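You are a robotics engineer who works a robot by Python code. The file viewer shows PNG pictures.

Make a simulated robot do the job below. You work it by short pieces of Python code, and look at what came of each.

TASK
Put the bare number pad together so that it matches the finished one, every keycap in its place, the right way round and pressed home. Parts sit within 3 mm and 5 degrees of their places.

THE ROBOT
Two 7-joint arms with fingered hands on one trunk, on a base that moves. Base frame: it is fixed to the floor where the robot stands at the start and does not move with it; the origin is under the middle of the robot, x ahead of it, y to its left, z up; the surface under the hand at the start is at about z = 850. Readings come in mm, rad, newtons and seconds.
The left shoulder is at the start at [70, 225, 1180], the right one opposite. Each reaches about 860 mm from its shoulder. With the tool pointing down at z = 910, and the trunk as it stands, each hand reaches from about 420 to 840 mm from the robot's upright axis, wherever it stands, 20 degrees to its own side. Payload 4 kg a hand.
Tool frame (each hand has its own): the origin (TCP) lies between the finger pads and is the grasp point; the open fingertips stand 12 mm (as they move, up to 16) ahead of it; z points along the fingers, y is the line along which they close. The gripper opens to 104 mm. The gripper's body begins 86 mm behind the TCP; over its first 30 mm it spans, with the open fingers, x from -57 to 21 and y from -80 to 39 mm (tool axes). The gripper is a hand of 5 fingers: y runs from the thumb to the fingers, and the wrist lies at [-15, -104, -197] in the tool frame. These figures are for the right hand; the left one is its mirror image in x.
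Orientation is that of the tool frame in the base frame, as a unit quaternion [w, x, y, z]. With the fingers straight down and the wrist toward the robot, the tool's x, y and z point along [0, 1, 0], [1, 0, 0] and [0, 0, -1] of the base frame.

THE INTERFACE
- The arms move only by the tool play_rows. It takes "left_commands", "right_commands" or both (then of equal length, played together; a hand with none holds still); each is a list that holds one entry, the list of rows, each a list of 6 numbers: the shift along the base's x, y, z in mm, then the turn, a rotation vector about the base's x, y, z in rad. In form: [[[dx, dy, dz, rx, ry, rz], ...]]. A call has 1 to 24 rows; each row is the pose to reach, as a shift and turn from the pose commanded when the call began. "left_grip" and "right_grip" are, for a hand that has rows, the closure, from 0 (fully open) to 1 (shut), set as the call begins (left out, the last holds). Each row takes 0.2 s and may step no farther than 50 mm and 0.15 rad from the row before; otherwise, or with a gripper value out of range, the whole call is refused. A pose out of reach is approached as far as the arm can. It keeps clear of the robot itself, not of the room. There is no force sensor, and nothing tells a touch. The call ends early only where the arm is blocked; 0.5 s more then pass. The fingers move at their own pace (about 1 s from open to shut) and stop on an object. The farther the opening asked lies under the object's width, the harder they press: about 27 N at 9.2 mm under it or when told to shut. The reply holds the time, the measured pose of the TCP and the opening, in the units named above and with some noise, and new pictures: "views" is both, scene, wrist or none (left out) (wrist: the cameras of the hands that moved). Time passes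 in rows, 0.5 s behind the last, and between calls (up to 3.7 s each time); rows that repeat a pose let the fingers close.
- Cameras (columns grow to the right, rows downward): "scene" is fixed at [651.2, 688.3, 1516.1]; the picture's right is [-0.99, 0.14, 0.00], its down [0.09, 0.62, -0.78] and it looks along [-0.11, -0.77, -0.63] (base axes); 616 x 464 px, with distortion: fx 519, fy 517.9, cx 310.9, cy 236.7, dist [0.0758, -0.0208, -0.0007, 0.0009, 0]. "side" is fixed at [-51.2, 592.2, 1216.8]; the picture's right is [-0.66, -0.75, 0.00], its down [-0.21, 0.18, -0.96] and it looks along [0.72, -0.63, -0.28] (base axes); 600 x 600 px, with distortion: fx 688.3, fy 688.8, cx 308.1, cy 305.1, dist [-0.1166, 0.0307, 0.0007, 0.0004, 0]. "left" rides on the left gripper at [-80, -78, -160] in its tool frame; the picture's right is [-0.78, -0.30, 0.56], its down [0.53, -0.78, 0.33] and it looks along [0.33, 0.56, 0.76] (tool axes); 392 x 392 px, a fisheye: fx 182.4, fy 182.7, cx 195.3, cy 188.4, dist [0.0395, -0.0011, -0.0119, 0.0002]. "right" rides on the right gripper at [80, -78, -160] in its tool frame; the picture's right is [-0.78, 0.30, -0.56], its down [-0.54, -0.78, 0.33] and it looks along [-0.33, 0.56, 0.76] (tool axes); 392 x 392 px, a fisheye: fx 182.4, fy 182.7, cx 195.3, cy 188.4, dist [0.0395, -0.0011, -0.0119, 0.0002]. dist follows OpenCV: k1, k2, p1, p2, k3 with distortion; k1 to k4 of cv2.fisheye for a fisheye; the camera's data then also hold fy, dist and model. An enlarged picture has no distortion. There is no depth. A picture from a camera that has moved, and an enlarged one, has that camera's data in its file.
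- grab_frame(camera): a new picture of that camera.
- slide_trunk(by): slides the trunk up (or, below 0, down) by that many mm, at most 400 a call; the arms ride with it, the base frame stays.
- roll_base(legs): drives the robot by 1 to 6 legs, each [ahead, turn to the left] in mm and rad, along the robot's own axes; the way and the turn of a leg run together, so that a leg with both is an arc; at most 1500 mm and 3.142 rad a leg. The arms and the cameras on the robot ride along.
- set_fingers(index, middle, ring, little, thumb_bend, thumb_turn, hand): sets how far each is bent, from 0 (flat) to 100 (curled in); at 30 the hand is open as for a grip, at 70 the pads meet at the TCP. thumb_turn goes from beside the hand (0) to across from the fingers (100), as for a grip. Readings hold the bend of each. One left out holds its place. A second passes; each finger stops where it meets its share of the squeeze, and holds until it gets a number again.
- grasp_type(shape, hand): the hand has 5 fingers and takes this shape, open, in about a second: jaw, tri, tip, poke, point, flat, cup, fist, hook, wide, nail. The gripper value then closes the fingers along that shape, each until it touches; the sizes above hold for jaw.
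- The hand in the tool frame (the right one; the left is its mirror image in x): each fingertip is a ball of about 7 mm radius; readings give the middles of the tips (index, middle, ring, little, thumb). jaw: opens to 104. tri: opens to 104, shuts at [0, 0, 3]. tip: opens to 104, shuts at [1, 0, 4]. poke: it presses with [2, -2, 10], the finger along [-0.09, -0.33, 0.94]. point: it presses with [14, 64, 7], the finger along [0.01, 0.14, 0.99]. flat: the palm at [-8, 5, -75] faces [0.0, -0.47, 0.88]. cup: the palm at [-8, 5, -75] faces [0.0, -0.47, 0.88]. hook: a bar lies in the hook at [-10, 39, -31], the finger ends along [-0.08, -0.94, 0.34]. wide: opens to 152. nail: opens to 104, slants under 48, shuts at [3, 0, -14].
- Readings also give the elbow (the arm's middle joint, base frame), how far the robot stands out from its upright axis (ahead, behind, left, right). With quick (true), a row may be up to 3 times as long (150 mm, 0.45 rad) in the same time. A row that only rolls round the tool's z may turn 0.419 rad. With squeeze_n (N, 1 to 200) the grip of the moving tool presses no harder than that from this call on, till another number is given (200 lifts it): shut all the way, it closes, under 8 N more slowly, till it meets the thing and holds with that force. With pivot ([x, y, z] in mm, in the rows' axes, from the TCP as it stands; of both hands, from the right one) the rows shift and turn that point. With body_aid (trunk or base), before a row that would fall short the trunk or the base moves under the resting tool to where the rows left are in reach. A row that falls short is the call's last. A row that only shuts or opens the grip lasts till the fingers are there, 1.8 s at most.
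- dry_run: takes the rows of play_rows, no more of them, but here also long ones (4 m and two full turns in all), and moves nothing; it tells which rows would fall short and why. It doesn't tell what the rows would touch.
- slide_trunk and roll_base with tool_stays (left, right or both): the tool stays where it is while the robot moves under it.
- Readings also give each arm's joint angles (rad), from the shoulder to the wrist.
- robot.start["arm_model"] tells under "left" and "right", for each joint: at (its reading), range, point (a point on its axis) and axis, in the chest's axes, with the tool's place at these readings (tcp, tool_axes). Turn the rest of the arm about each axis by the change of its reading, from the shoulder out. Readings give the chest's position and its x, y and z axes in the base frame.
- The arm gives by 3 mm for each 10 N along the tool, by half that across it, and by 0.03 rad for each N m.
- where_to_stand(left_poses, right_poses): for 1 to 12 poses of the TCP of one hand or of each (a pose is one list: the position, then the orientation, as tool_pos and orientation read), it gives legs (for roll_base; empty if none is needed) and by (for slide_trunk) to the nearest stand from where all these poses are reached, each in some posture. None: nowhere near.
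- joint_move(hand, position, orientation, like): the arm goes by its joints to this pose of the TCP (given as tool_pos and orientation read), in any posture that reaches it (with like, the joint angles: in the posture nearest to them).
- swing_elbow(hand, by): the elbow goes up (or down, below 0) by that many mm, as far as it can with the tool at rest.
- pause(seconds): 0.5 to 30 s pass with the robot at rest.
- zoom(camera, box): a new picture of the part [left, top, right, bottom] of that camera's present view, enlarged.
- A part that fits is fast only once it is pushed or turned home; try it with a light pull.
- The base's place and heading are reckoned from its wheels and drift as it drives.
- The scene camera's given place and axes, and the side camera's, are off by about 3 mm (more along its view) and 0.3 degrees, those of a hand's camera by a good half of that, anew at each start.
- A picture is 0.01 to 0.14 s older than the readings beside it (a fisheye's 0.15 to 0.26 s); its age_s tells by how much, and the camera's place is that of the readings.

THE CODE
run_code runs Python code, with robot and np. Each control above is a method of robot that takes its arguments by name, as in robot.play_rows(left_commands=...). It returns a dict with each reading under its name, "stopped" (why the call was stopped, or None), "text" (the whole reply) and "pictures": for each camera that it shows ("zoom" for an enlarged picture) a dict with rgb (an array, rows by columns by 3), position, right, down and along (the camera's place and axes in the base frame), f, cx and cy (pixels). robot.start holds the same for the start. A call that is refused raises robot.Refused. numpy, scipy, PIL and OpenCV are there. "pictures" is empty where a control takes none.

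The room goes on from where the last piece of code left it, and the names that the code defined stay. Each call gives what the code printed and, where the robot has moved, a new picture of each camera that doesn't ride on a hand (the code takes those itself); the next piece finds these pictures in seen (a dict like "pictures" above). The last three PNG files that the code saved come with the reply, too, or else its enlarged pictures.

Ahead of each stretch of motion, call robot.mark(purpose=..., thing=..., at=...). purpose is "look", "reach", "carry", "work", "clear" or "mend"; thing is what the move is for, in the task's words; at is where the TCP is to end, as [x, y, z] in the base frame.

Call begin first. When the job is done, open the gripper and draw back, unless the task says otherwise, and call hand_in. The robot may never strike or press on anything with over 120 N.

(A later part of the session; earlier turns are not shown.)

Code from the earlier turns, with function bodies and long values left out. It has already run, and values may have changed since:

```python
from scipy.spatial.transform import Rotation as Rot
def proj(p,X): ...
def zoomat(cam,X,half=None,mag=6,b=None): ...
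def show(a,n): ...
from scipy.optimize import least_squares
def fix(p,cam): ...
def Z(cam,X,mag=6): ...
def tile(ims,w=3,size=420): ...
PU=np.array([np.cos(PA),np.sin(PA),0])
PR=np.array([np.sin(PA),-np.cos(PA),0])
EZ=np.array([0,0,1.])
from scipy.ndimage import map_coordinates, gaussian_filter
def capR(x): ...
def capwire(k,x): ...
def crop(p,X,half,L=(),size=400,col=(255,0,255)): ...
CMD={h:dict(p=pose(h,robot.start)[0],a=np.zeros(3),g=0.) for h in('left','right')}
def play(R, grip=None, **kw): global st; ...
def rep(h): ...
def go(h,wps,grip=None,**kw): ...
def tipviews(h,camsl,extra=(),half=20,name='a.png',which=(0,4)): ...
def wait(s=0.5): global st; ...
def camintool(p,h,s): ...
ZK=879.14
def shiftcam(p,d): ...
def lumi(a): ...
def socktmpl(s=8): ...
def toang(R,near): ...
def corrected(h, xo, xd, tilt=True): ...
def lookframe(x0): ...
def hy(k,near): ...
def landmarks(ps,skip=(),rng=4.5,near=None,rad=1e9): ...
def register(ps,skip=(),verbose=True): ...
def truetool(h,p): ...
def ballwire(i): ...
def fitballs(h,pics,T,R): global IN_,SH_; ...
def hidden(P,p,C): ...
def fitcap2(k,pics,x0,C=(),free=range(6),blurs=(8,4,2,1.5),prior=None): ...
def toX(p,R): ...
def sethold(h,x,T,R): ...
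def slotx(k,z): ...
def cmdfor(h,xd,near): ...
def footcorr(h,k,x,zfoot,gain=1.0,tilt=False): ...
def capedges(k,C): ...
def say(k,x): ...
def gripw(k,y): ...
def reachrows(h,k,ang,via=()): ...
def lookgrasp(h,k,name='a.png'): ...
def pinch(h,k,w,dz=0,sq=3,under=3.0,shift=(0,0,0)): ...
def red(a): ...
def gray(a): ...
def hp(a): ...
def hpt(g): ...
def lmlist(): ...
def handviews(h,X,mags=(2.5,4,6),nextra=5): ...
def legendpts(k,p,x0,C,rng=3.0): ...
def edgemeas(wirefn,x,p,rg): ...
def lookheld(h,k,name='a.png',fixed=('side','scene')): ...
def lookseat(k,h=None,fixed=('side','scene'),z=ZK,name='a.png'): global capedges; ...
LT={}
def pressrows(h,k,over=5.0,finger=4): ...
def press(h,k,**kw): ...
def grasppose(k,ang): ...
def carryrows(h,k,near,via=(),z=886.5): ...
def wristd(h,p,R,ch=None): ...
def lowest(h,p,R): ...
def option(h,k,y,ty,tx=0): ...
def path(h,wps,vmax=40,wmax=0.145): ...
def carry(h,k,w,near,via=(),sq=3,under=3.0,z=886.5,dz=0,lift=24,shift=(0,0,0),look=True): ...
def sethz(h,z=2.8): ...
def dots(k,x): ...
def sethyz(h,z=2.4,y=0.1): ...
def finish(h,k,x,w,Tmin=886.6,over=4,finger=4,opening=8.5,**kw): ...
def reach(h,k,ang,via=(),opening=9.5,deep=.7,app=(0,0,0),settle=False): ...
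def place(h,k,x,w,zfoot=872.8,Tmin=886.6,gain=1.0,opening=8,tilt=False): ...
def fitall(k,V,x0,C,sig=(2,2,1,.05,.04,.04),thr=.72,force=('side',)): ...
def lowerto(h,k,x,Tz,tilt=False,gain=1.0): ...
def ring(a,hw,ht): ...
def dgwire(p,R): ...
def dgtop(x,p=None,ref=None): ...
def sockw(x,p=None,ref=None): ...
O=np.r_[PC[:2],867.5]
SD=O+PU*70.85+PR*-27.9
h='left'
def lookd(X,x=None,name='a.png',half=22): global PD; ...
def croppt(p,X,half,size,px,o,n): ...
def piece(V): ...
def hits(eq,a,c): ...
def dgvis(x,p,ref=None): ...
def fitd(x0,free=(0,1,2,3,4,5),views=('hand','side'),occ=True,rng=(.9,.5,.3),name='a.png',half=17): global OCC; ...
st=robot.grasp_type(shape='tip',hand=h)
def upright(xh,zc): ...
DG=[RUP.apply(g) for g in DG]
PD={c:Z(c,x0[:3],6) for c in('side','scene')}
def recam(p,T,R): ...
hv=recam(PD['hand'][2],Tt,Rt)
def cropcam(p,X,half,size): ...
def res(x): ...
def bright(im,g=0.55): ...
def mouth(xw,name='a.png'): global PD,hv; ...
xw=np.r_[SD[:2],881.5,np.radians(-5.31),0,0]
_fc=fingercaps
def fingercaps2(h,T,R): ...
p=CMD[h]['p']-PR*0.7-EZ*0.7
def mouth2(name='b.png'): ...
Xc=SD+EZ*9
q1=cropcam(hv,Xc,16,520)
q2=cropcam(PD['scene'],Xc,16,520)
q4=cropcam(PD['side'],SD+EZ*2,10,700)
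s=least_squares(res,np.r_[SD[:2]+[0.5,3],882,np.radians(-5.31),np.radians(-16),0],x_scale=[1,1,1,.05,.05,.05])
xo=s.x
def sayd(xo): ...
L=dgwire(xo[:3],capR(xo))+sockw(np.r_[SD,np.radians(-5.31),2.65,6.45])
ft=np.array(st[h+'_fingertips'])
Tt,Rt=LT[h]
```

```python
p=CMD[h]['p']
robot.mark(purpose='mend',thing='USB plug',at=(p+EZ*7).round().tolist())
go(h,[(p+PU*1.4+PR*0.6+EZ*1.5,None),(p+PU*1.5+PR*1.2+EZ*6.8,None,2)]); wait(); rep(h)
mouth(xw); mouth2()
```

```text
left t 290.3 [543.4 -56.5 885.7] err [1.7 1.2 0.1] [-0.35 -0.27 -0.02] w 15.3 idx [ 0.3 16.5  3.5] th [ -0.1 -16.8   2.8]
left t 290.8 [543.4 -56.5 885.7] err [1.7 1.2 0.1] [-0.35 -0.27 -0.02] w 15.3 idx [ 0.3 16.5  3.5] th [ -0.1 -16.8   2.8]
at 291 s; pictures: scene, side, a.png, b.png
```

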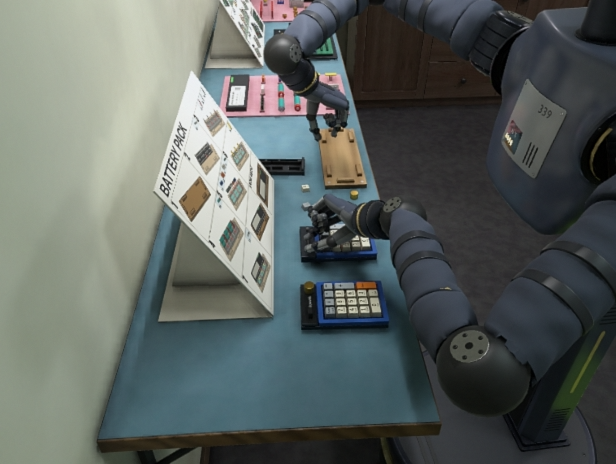

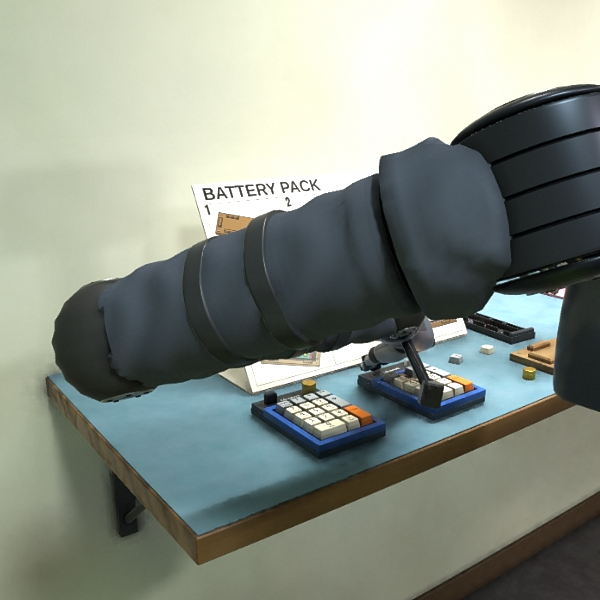

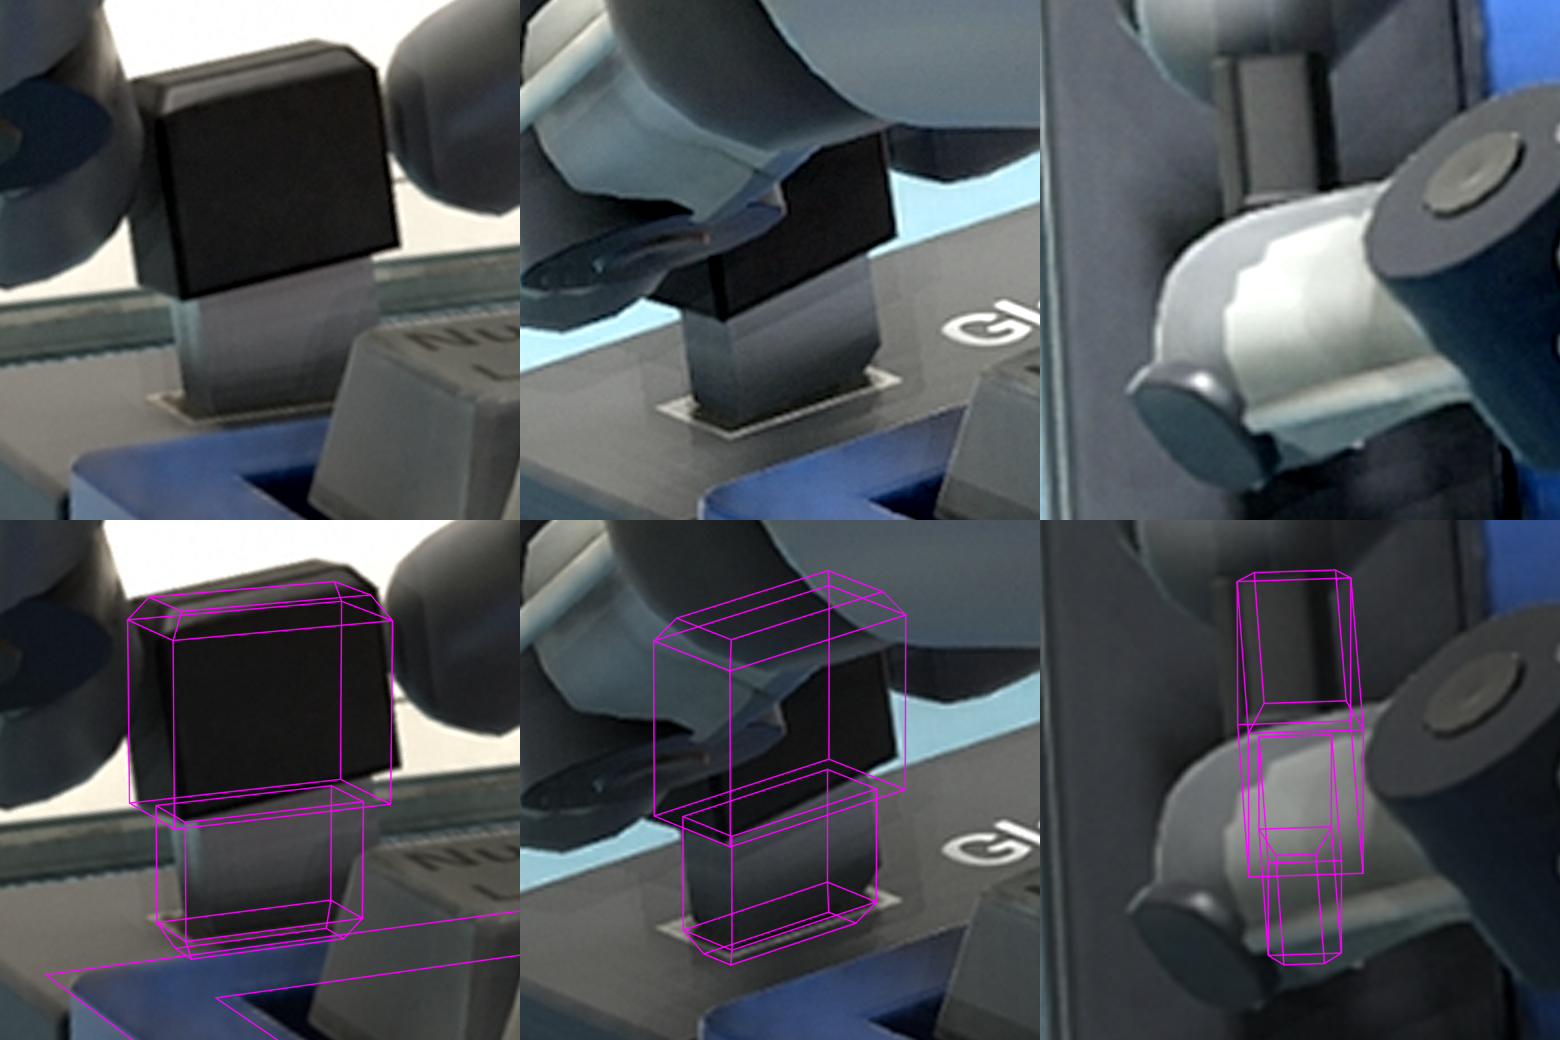

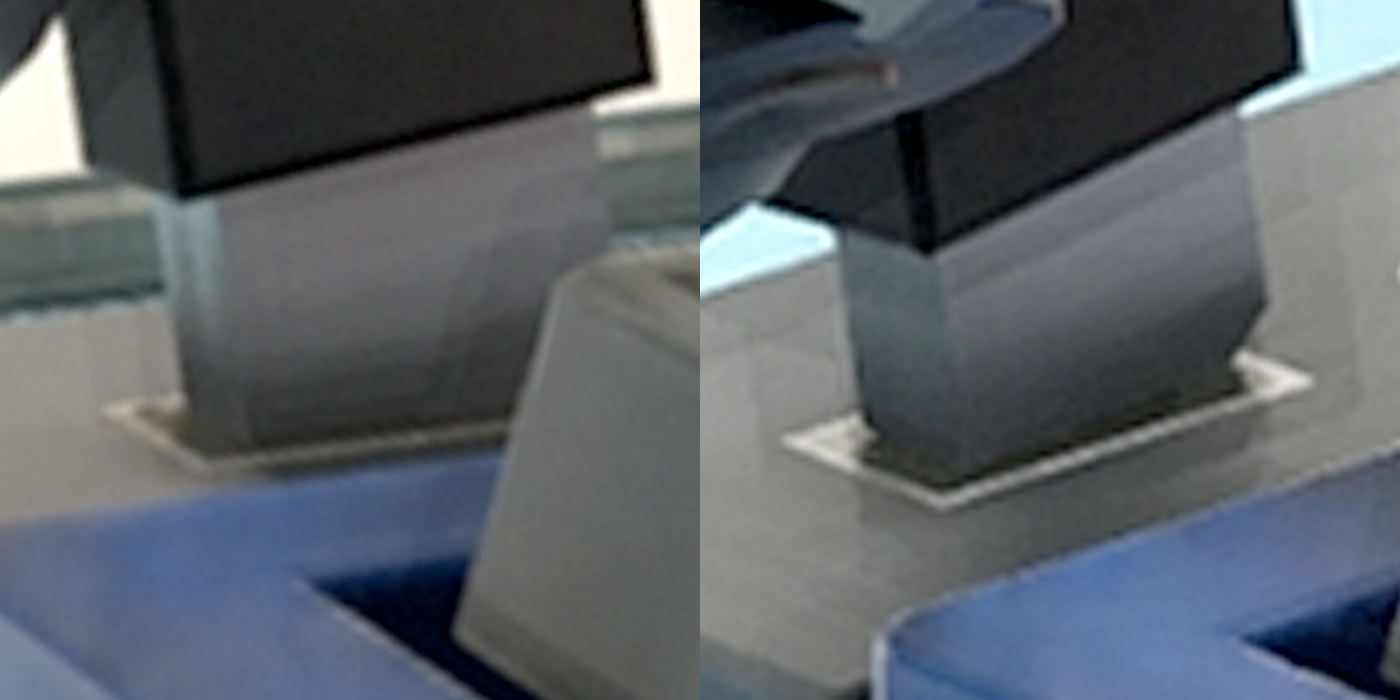

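```python
def regframe():
    # register the hand camera on the frame's and Num cap's edges (sideways and up only)
    global hv
    def w(x,p,ref=None):
        F=[(O+PU*a+PR*b+EZ*2.7,O+PU*c+PR*d+EZ*2.7) for a,b,c,d in((57.83,-46,57.83,-38),(56,-47.12,36,-47.12),(49,-40.22,36,-40.22))]
        C=capwire('Num',slotx('Num',ZK)); S=sockw(np.r_[SD,np.radians(-5.31),3.4,7.3])
        return [(a+x[:3],b+x[:3]) for a,b in F+[C[2]]]
    return w
LT[h]=(CMD[h]['p']+[.25,.35,1.2],Rot.from_rotvec(np.radians([-.41,-.25,0]))*CMD[h]['R'])
x0=np.r_[SD[:2]+PU[:2]*.9-PR[:2]*.7,882.2,np.radians(-5.31),np.radians(-7),0]
fingercaps=fingercaps2
xo=fitd(x0,views=('side','scene'),rng=(.7,.4,.3),half=15); sayd(xo)
fingercaps=_fc
Tt,Rt=LT[h]; ft=np.array(st[h+'_fingertips'])
for i in(0,4):
    b=Rt.apply(ft[i])+Tt; print(capR(xo).inv().apply(b-xo[:3]).round(1),((b-SD)@PU).round(1),((b-SD)@PR).round(1),b[2].round(1))
L=dgwire(xo[:3],capR(xo))+sockw(np.r_[SD,np.radians(-5.31),3.4,7.3])
show(tile([crop(p,Xc,16,L,600) for p in(hv,PD['side'],PD['scene'])],3,600),'b.png')
```

```text
plug u 71.92 r -28.70 z 882.19 ang [-4.1 -6.3  4.3] 41 0.03
body u 71.92 r -28.70 z 882.19 yaw -4.1 lean u 3.7 r -6.6 tip du 0.08 dr 1.00 dz -0.67
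[ -0.8 -18.4   0.9] 0.8 17.3 885.2
[-0.6 14.8  4.2] 0.4 -16.0 884.7
at 291 s; pictures: a.png, b.png
```

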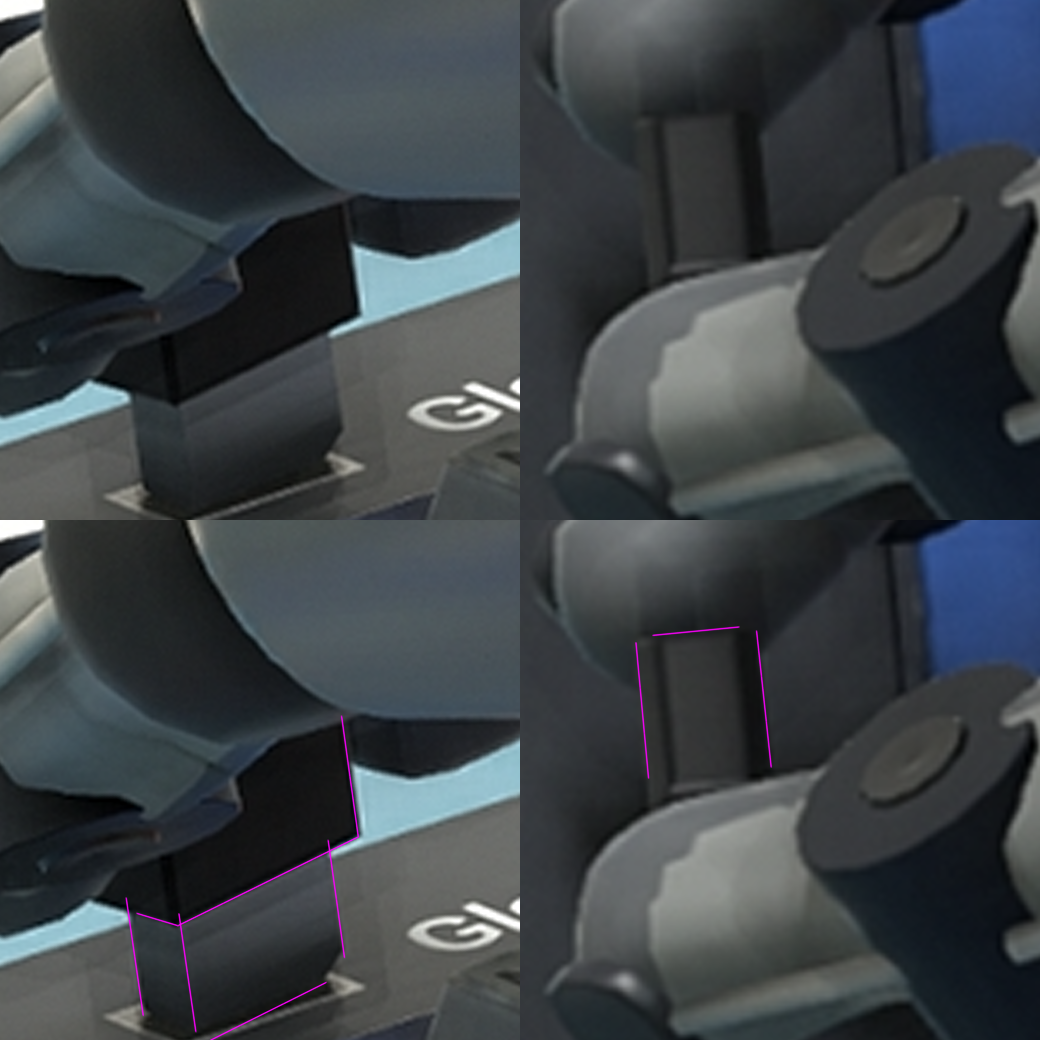

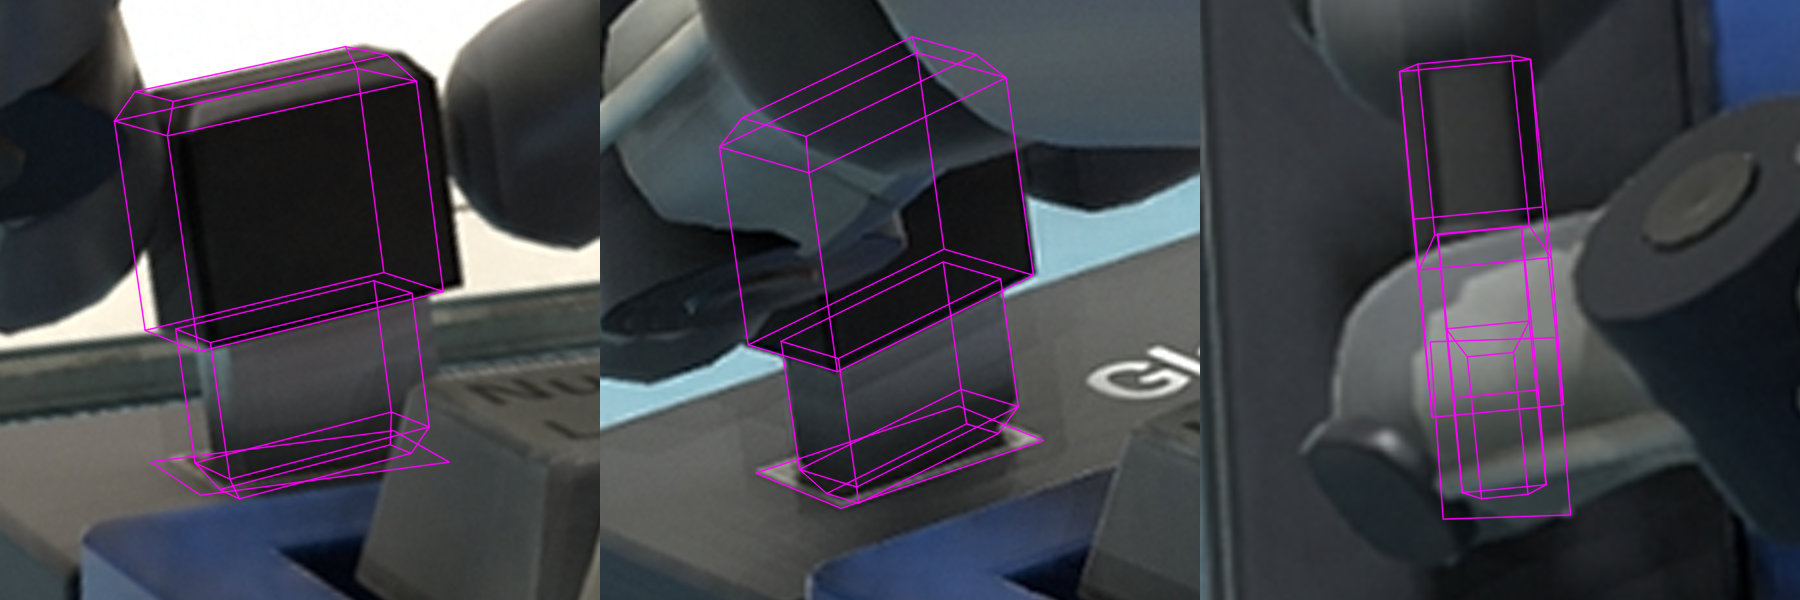

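```python
p=CMD[h]['p']+PR*0.7+PU*0.3
go(h,[(p,None)],grip=8,squeeze_n=3); wait()
mouth(xw,'b.png')
go(h,[(p+EZ*2.5,None)],grip=0,squeeze_n=9); wait(); rep(h)
x0=np.r_[SD[:2]+PU[:2]*.9+PR[:2]*.8,885.2,np.radians(-5.31),0,np.radians(3)]
T,R,B=lookd(x0[:3]-EZ*6,x0,half=18)
```

```text
left t 291.9 [543.4 -57.1 884.7] err [ 1.5  1.3 -0.9] [-0.35 -0.27 -0.02] w 12.0 idx [-1.1 11.1  3.2] th [  0.3 -15.1   2.8]
left t 293.1 [543.2 -57.4 887.6] err [ 1.3  1.  -0.5] [-0.35 -0.27 -0.02] w 9.9 idx [-1.1 11.1  3.2] th [ -0.2 -14.1   2.8]
left t 293.6 [543.3 -57.4 887.6] err [ 1.4  1.  -0.5] [-0.35 -0.27 -0.02] w 9.8 idx [-1.1 11.1  3.2] th [ -0.2 -14.1   2.8]
reg n 2 [-0.53 -0.58  2.08] [-0.03 -0.02  0.  ] rms 0.01
true TCP [542.7  -57.86 888.88] off [0.77 0.52 0.73] rot [-0.42 -0.36  0.01]
at 294 s; pictures: scene, side, b.png, a.png
```

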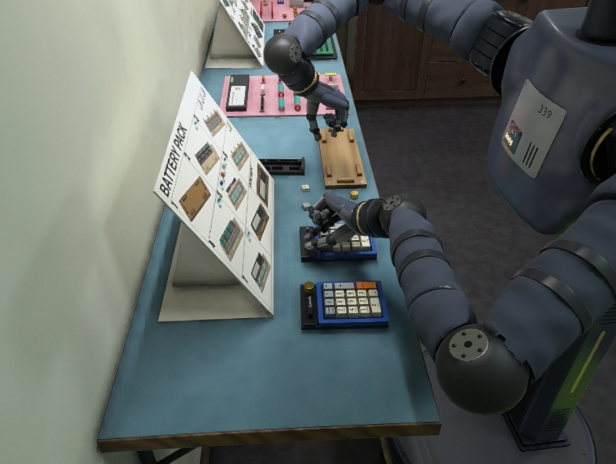

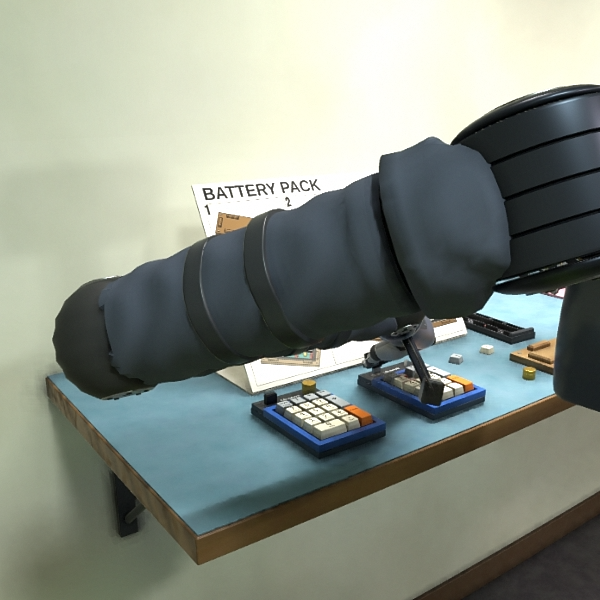

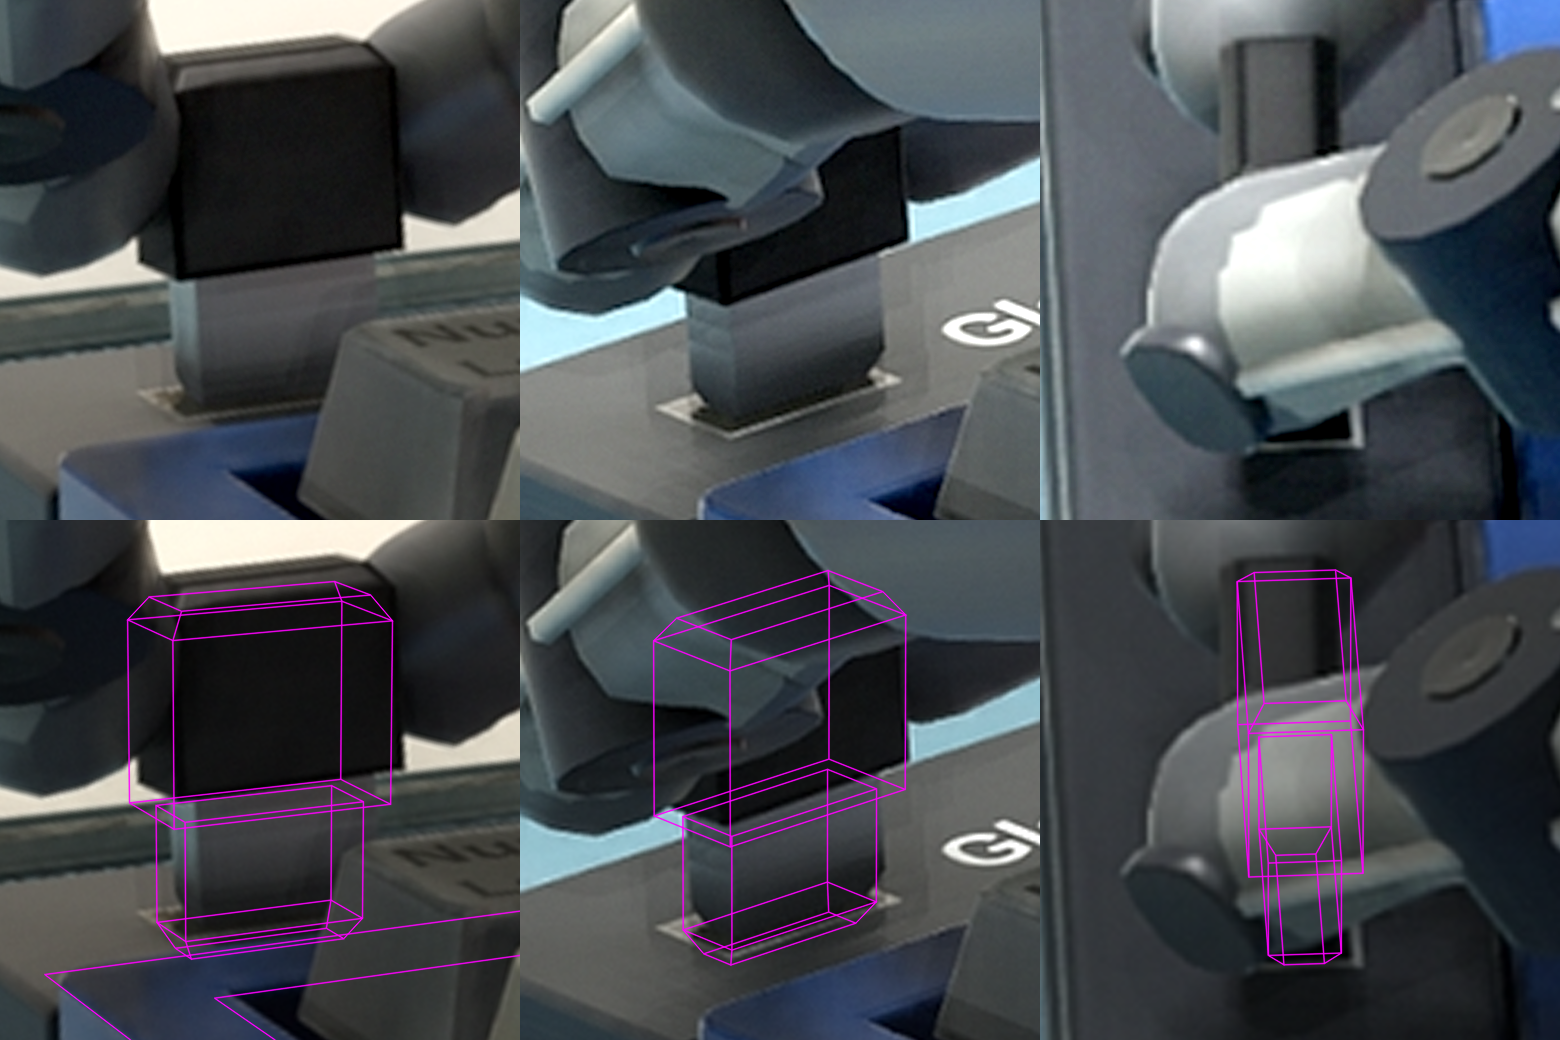

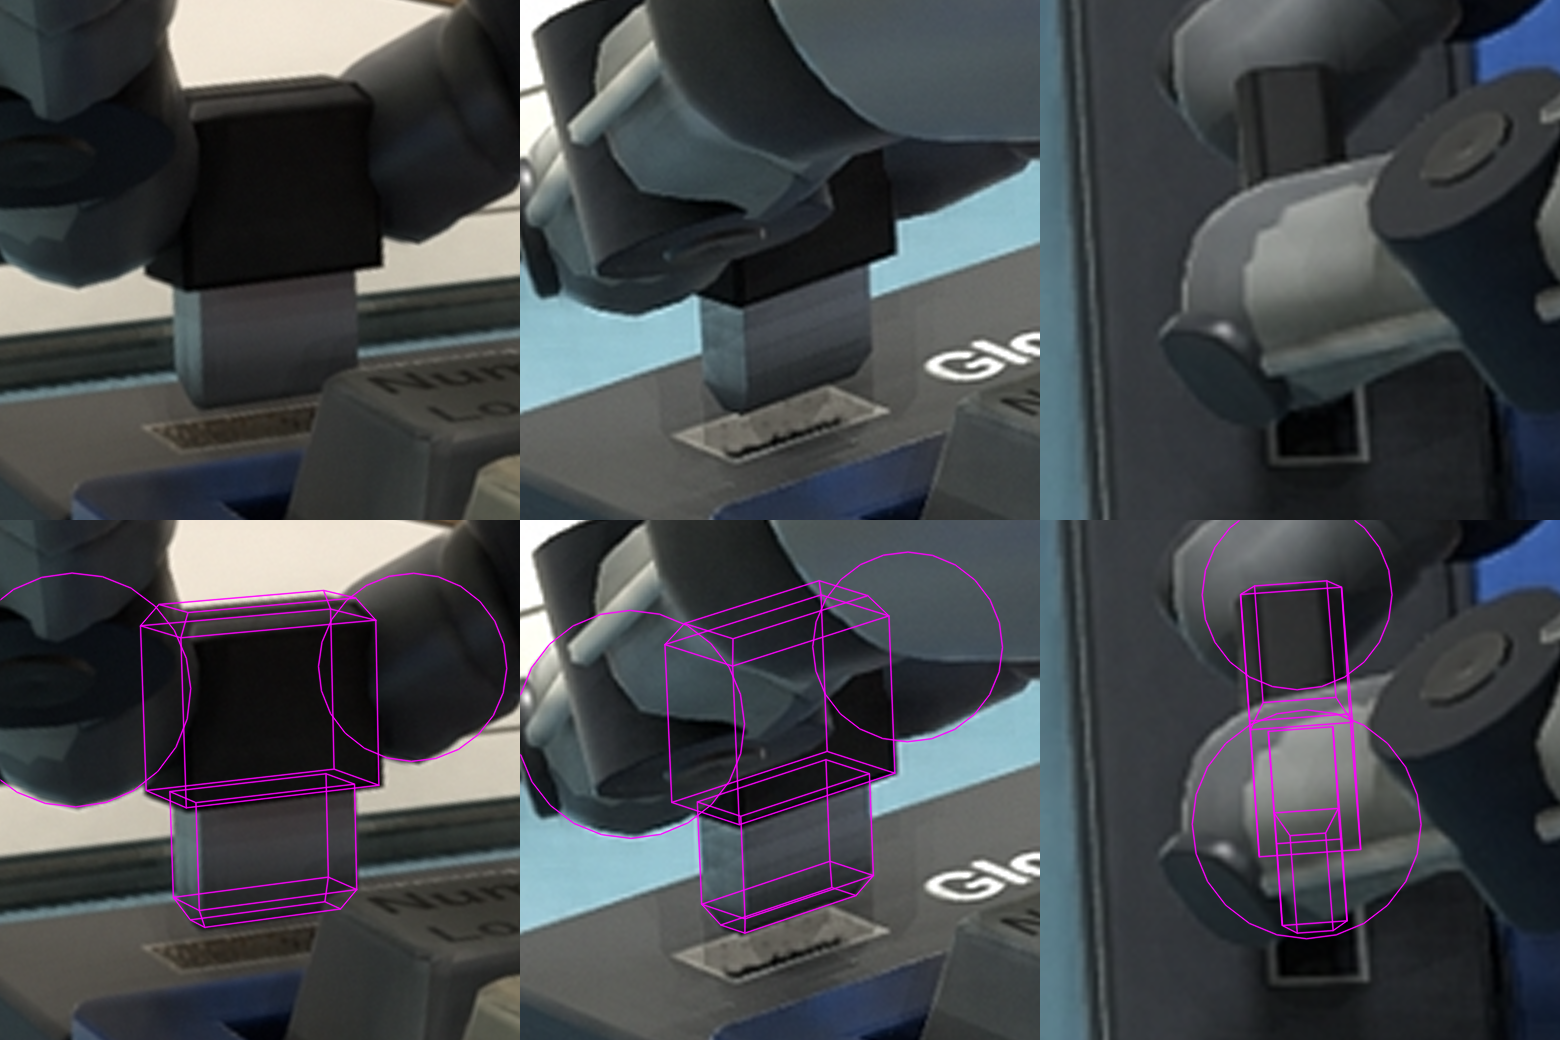

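```python
def refw(x,p,ref=None):
    P=lambda u,r,z:SD+PU*u+PR*r+EZ*z+x[:3]
    S=[(P(3.4,-7.3,0),P(-3.4,-7.3,0)),(P(-3.4,-7.3,0),P(-3.4,1,0))]
    F=[(P(-13.02,-18,2.7),P(-13.02,-10,2.7)),(P(-15,-19.22,2.7),P(-30,-19.22,2.7))]
    C=capwire('Num',slotx('Num',ZK))
    return S+F
def localhand(hv):
    best=None
    d=hv['position']-SD; d/=np.linalg.norm(d); e1=np.cross(EZ,d); e1/=np.linalg.norm(e1); e2=np.cross(d,e1)
    # centre line of the white border: brightest fit
    def score(a,b):
        sh=e1*a+e2*b; t=np.linspace(0,1,20)[:,None]; P=lambda u,r:SD+PU*u+PR*r+sh
        v=0
        for (A,Bb),nv in(((P(3,-6.88),P(-3,-6.88)),PR),((P(-3.03,-6.8),P(-3.03,0)),PU),((P(3.03,-6.8),P(3.03,-4.5)),PU)):
            for o,wg in((0,2),(1.1,-1),(-1.1,-1)):
                uv=proj(hv,A+(Bb-A)*t+nv*o); v+=wg*map_coordinates(g,[uv[:,1],uv[:,0]],order=1).mean()
        return v
    g=hv['rgb'].astype(np.float32).mean(2)
    G=[(score(a,b),a,b) for a in np.arange(-2.5,2.5,.1) for b in np.arange(-2.5,2.5,.1)]
    s,a,b=max(G); print('hand shift',round(a,2),round(b,2),round(s,1)); q=dict(hv); q['position']=hv['position']-e1*a-e2*b; return q
hv=localhand(PD['hand'][2]); PD['hand']=[hv]*3
fingercaps=fingercaps2
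xo=fitd(x0,views=('hand','side','scene'),rng=(.7,.4,.3),half=15); sayd(xo)
xo2=fitd(x0,views=('side','scene'),rng=(.7,.4,.3),half=15,name='c.png'); sayd(xo2)
fingercaps=_fc
L=dgwire(xo[:3],capR(xo))[-24:]+sockw(np.r_[SD,np.radians(-5.31),3.4,7.3])
show(tile([crop(p,SD+EZ*4,11,L,700) for p in(hv,PD['side'])],2,700),'b.png')
```

```text
hand shift -0.1 0.0 111.0
plug u 72.05 r -26.73 z 884.81 ang [-4.1 -0.9  1.6] 82 0.06
body u 72.05 r -26.73 z 884.81 yaw -4.1 lean u 1.6 r -1.0 tip du 0.78 dr 1.44 dz 1.82
plug u 72.04 r -26.56 z 884.82 ang [-4.  -0.4  1.2] 38 0.03
body u 72.04 r -26.56 z 884.82 yaw -4.0 lean u 1.2 r -0.5 tip du 0.88 dr 1.47 dz 1.82
at 294 s; pictures: a.png, c.png, b.png
```

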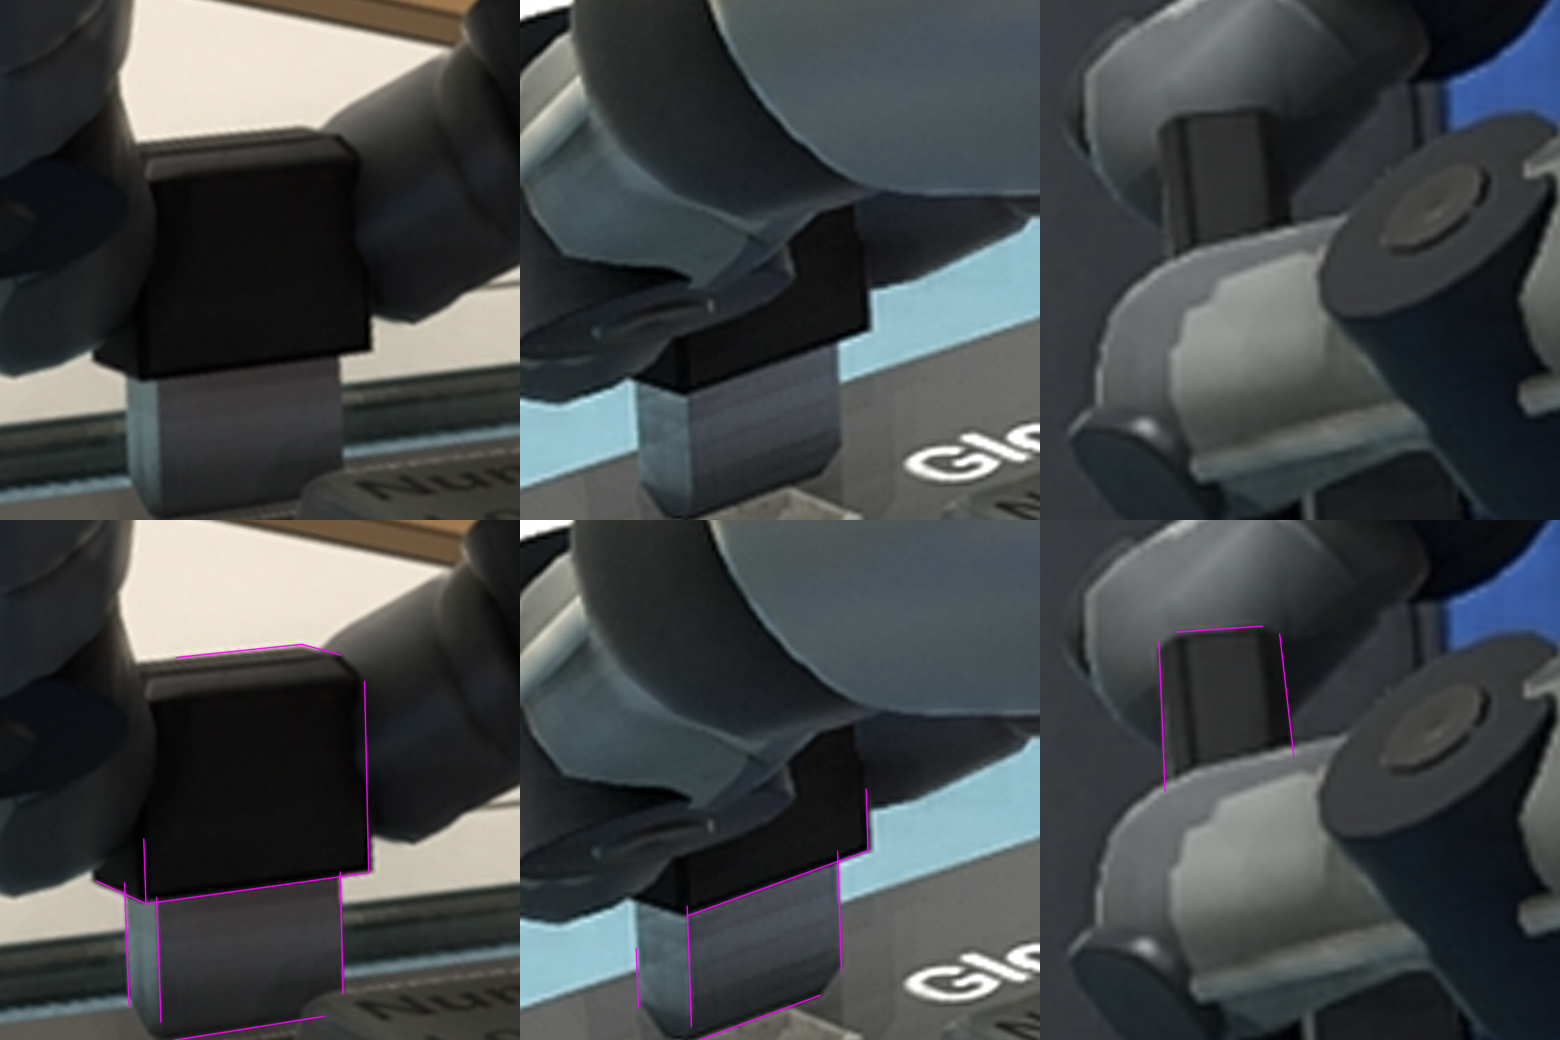

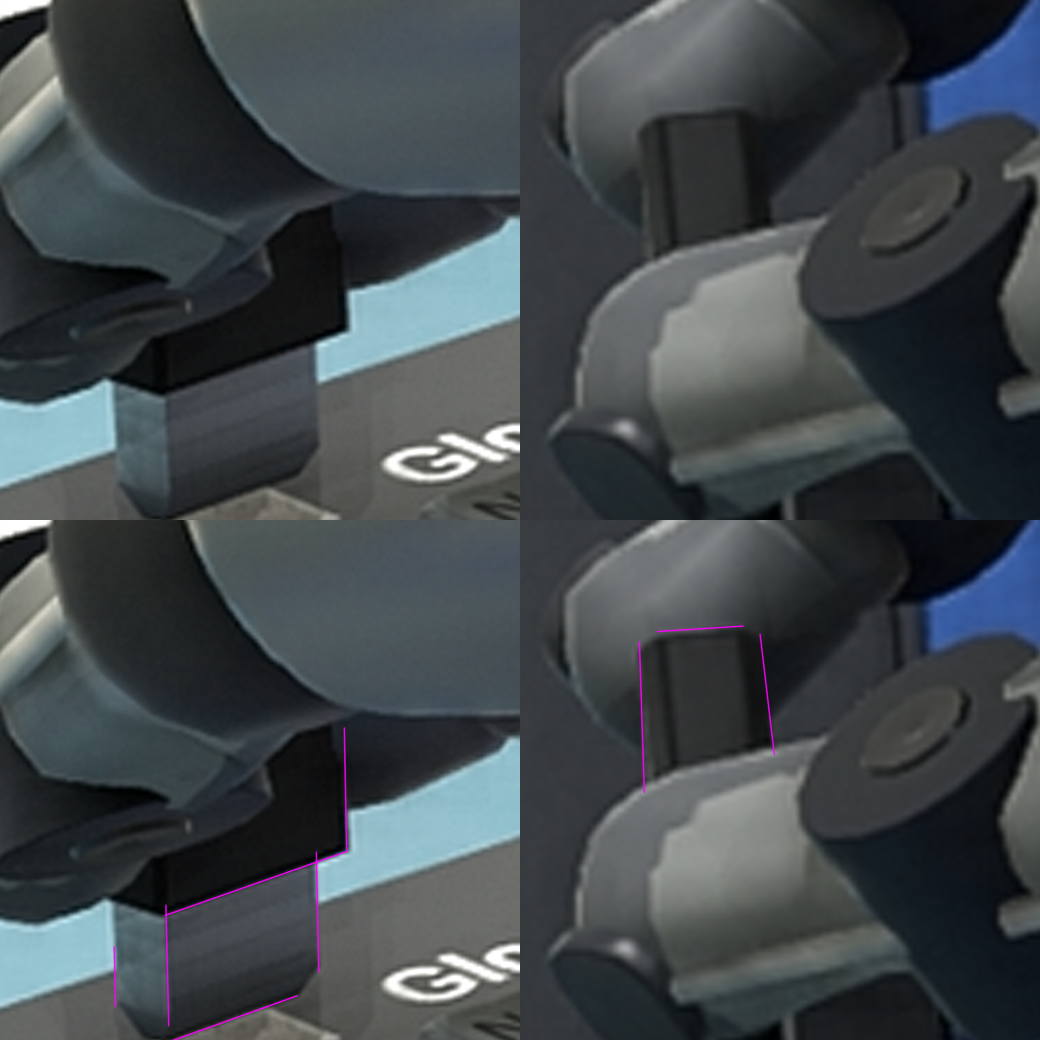

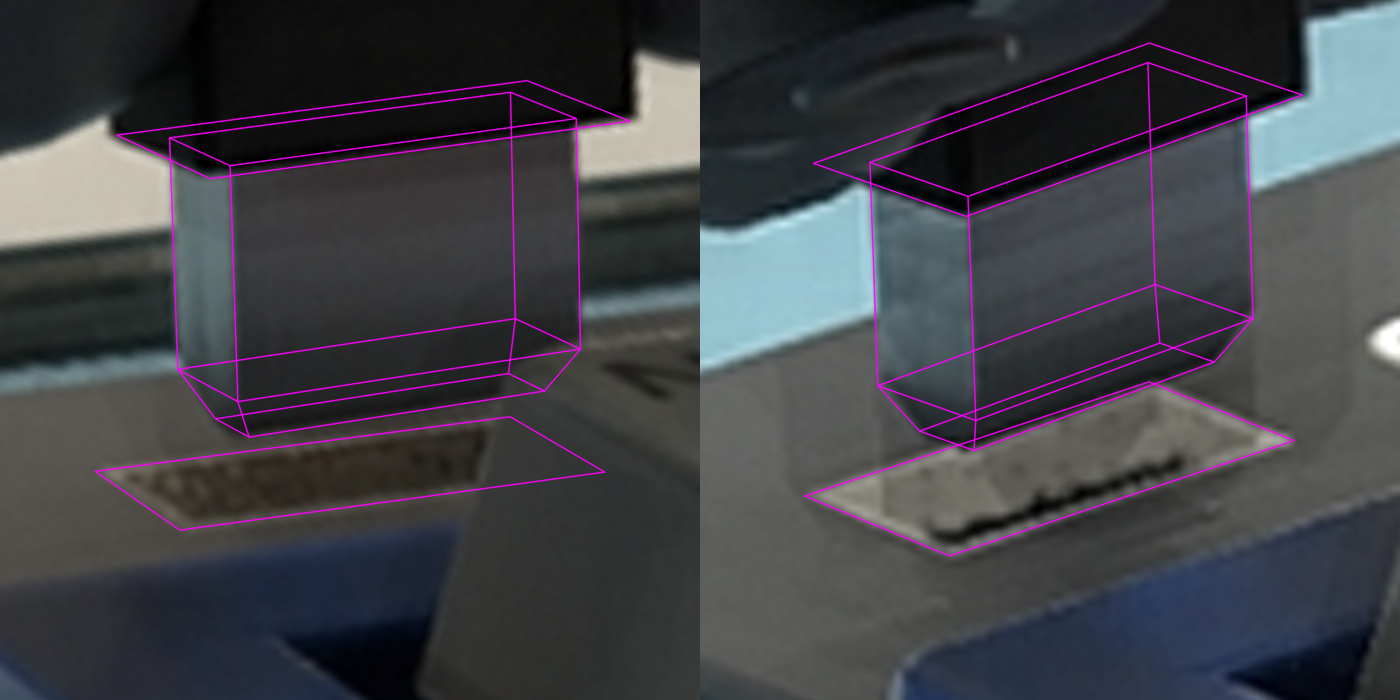

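```python
def meas(xd,name='b.png'):
    global hv,PD,fingercaps
    Rt=Rot.from_rotvec(np.radians([-.41,-.3,0]))*CMD[h]['R']; Tt=CMD[h]['p']+[.6,.5,.9]; LT[h]=(Tt,Rt); Xc=SD+EZ*9
    hv=localhand(recam(fix(zoomat('left',Xc,mag=6),'left'),Tt,Rt)); PD={c:Z(c,Xc,7) for c in('side','scene')}; PD['hand']=[hv]*3
    fingercaps=fingercaps2
    try: xo=fitd(xd,views=('hand','side','scene'),rng=(.8,.5,.3),half=15,name='c.png'); sayd(xo)
    finally: fingercaps=_fc
    L=dgwire(xo[:3],capR(xo))
    show(tile([crop(p,SD+EZ*9,15,L_,520) for L_ in((),L) for p in(hv,PD['side'],PD['scene'])],3,520),name)
    import os; os.remove('c.png'); return xo
xd=np.r_[SD[:2],867.5+15.5+0.7,np.radians(-5.31),0,0]
q,aq=corrected(h,xo,xd); print(q-CMD[h]['p'],aq)
robot.mark(purpose='carry',thing='USB plug',at=(q-EZ*9).round().tolist())
go(h,[(q,aq)]); wait(); xo=meas(xd)
```

```text
[-1.18874283  1.29263434 -1.20754909] [-97.29480404   0.30885571  52.42280643]
left t 294.3 [540.3 -55.7 886.6] err [-0.4  1.4 -0.3] [-0.66  0.02 -0.04] w 9.8 idx [-1.1 11.1  3.2] th [ -0.2 -14.1   2.8]
hand shift -0.6 0.5 160.4
plug u 71.06 r -27.33 z 883.15 ang [-6.4  0.2  3. ] 74 0.07
body u 71.06 r -27.33 z 883.15 yaw -6.4 lean u 3.0 r -0.1 tip du -0.60 dr 0.59 dz 0.17
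at 295 s; pictures: scene, side, b.png
```

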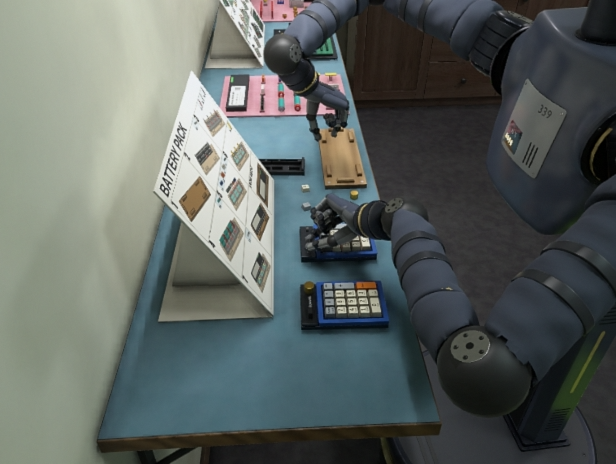

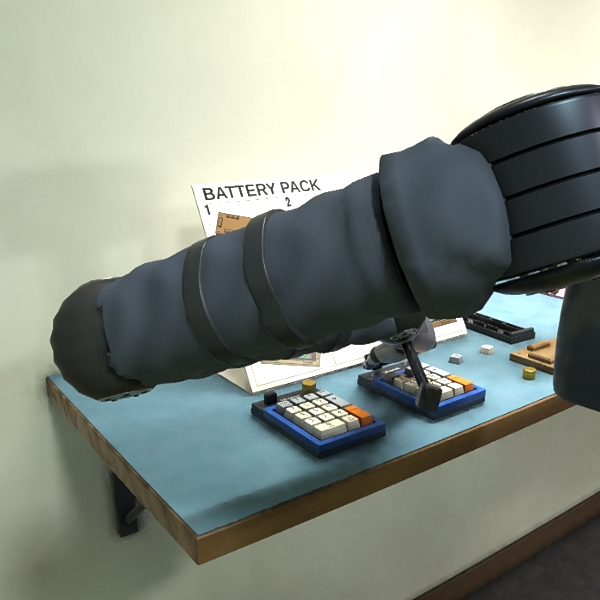

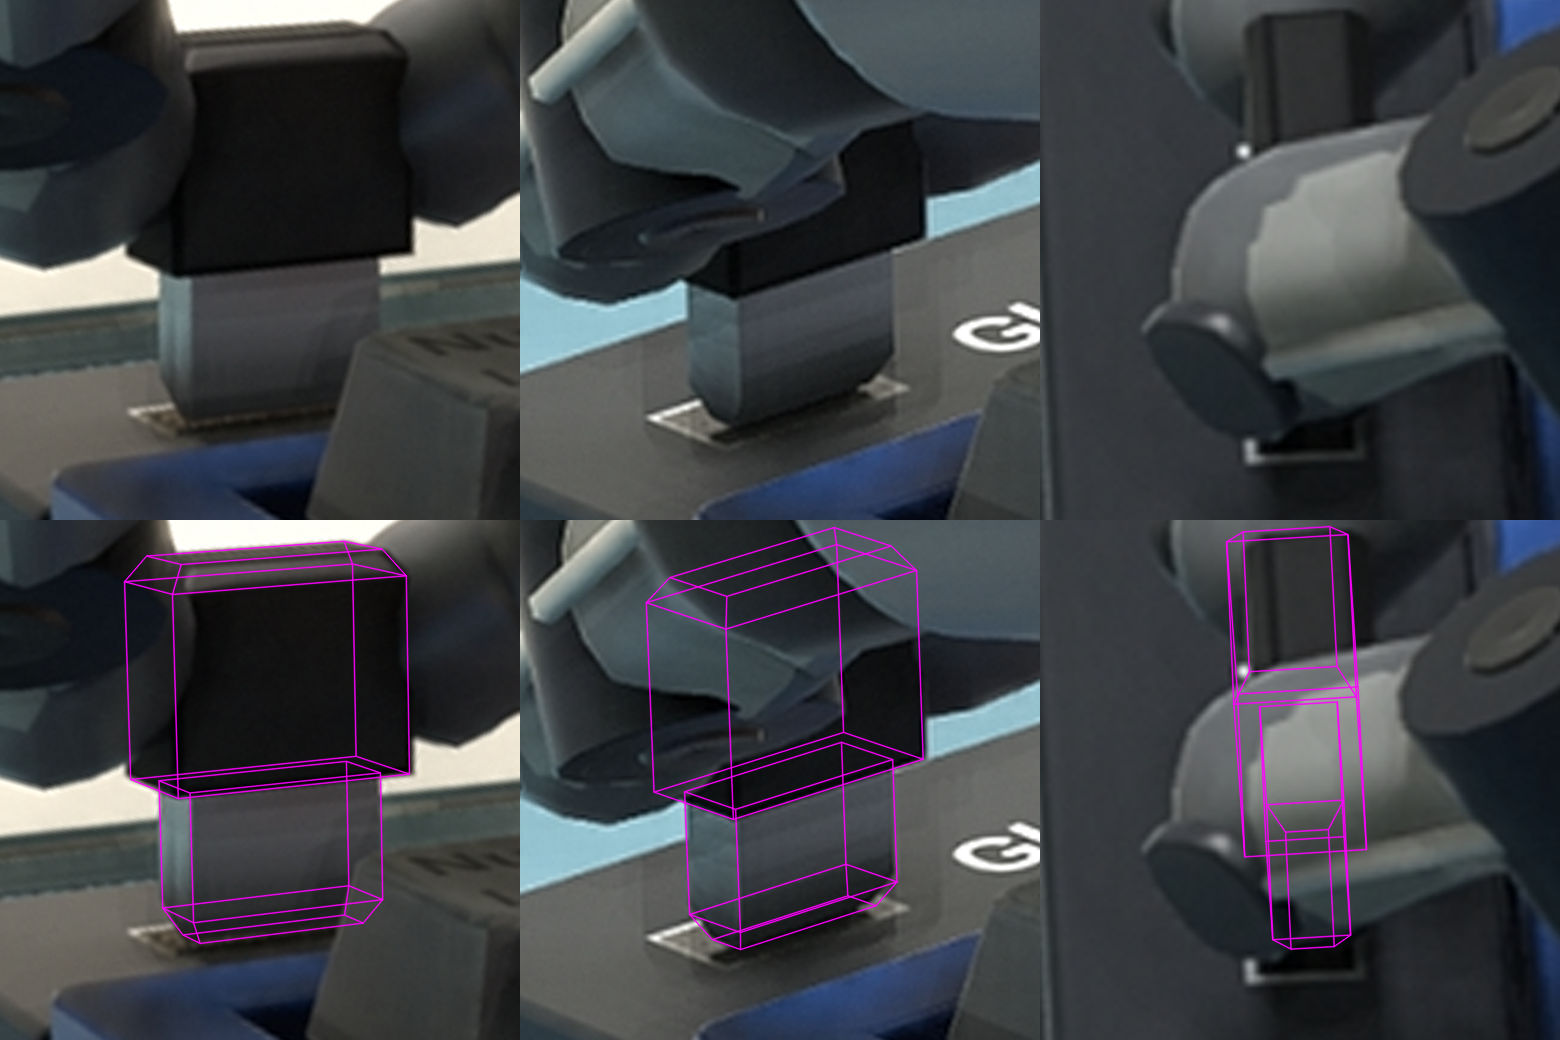

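```python
x0=xo.copy(); x0[:3]-=PU*0.8; x0[3:]=[np.radians(-5.3),0,0]
fingercaps=fingercaps2
xo=fitd(x0,views=('hand','side','scene'),rng=(.4,.3,.3),half=15); sayd(xo)
fingercaps=_fc
```

```text
plug u 70.33 r -27.69 z 883.41 ang [-6.2 -1.1 -0.2] 78 0.11
body u 70.33 r -27.69 z 883.41 yaw -6.2 lean u -0.3 r -1.1 tip du -0.45 dr 0.51 dz 0.42
at 295 s; pictures: a.png
```

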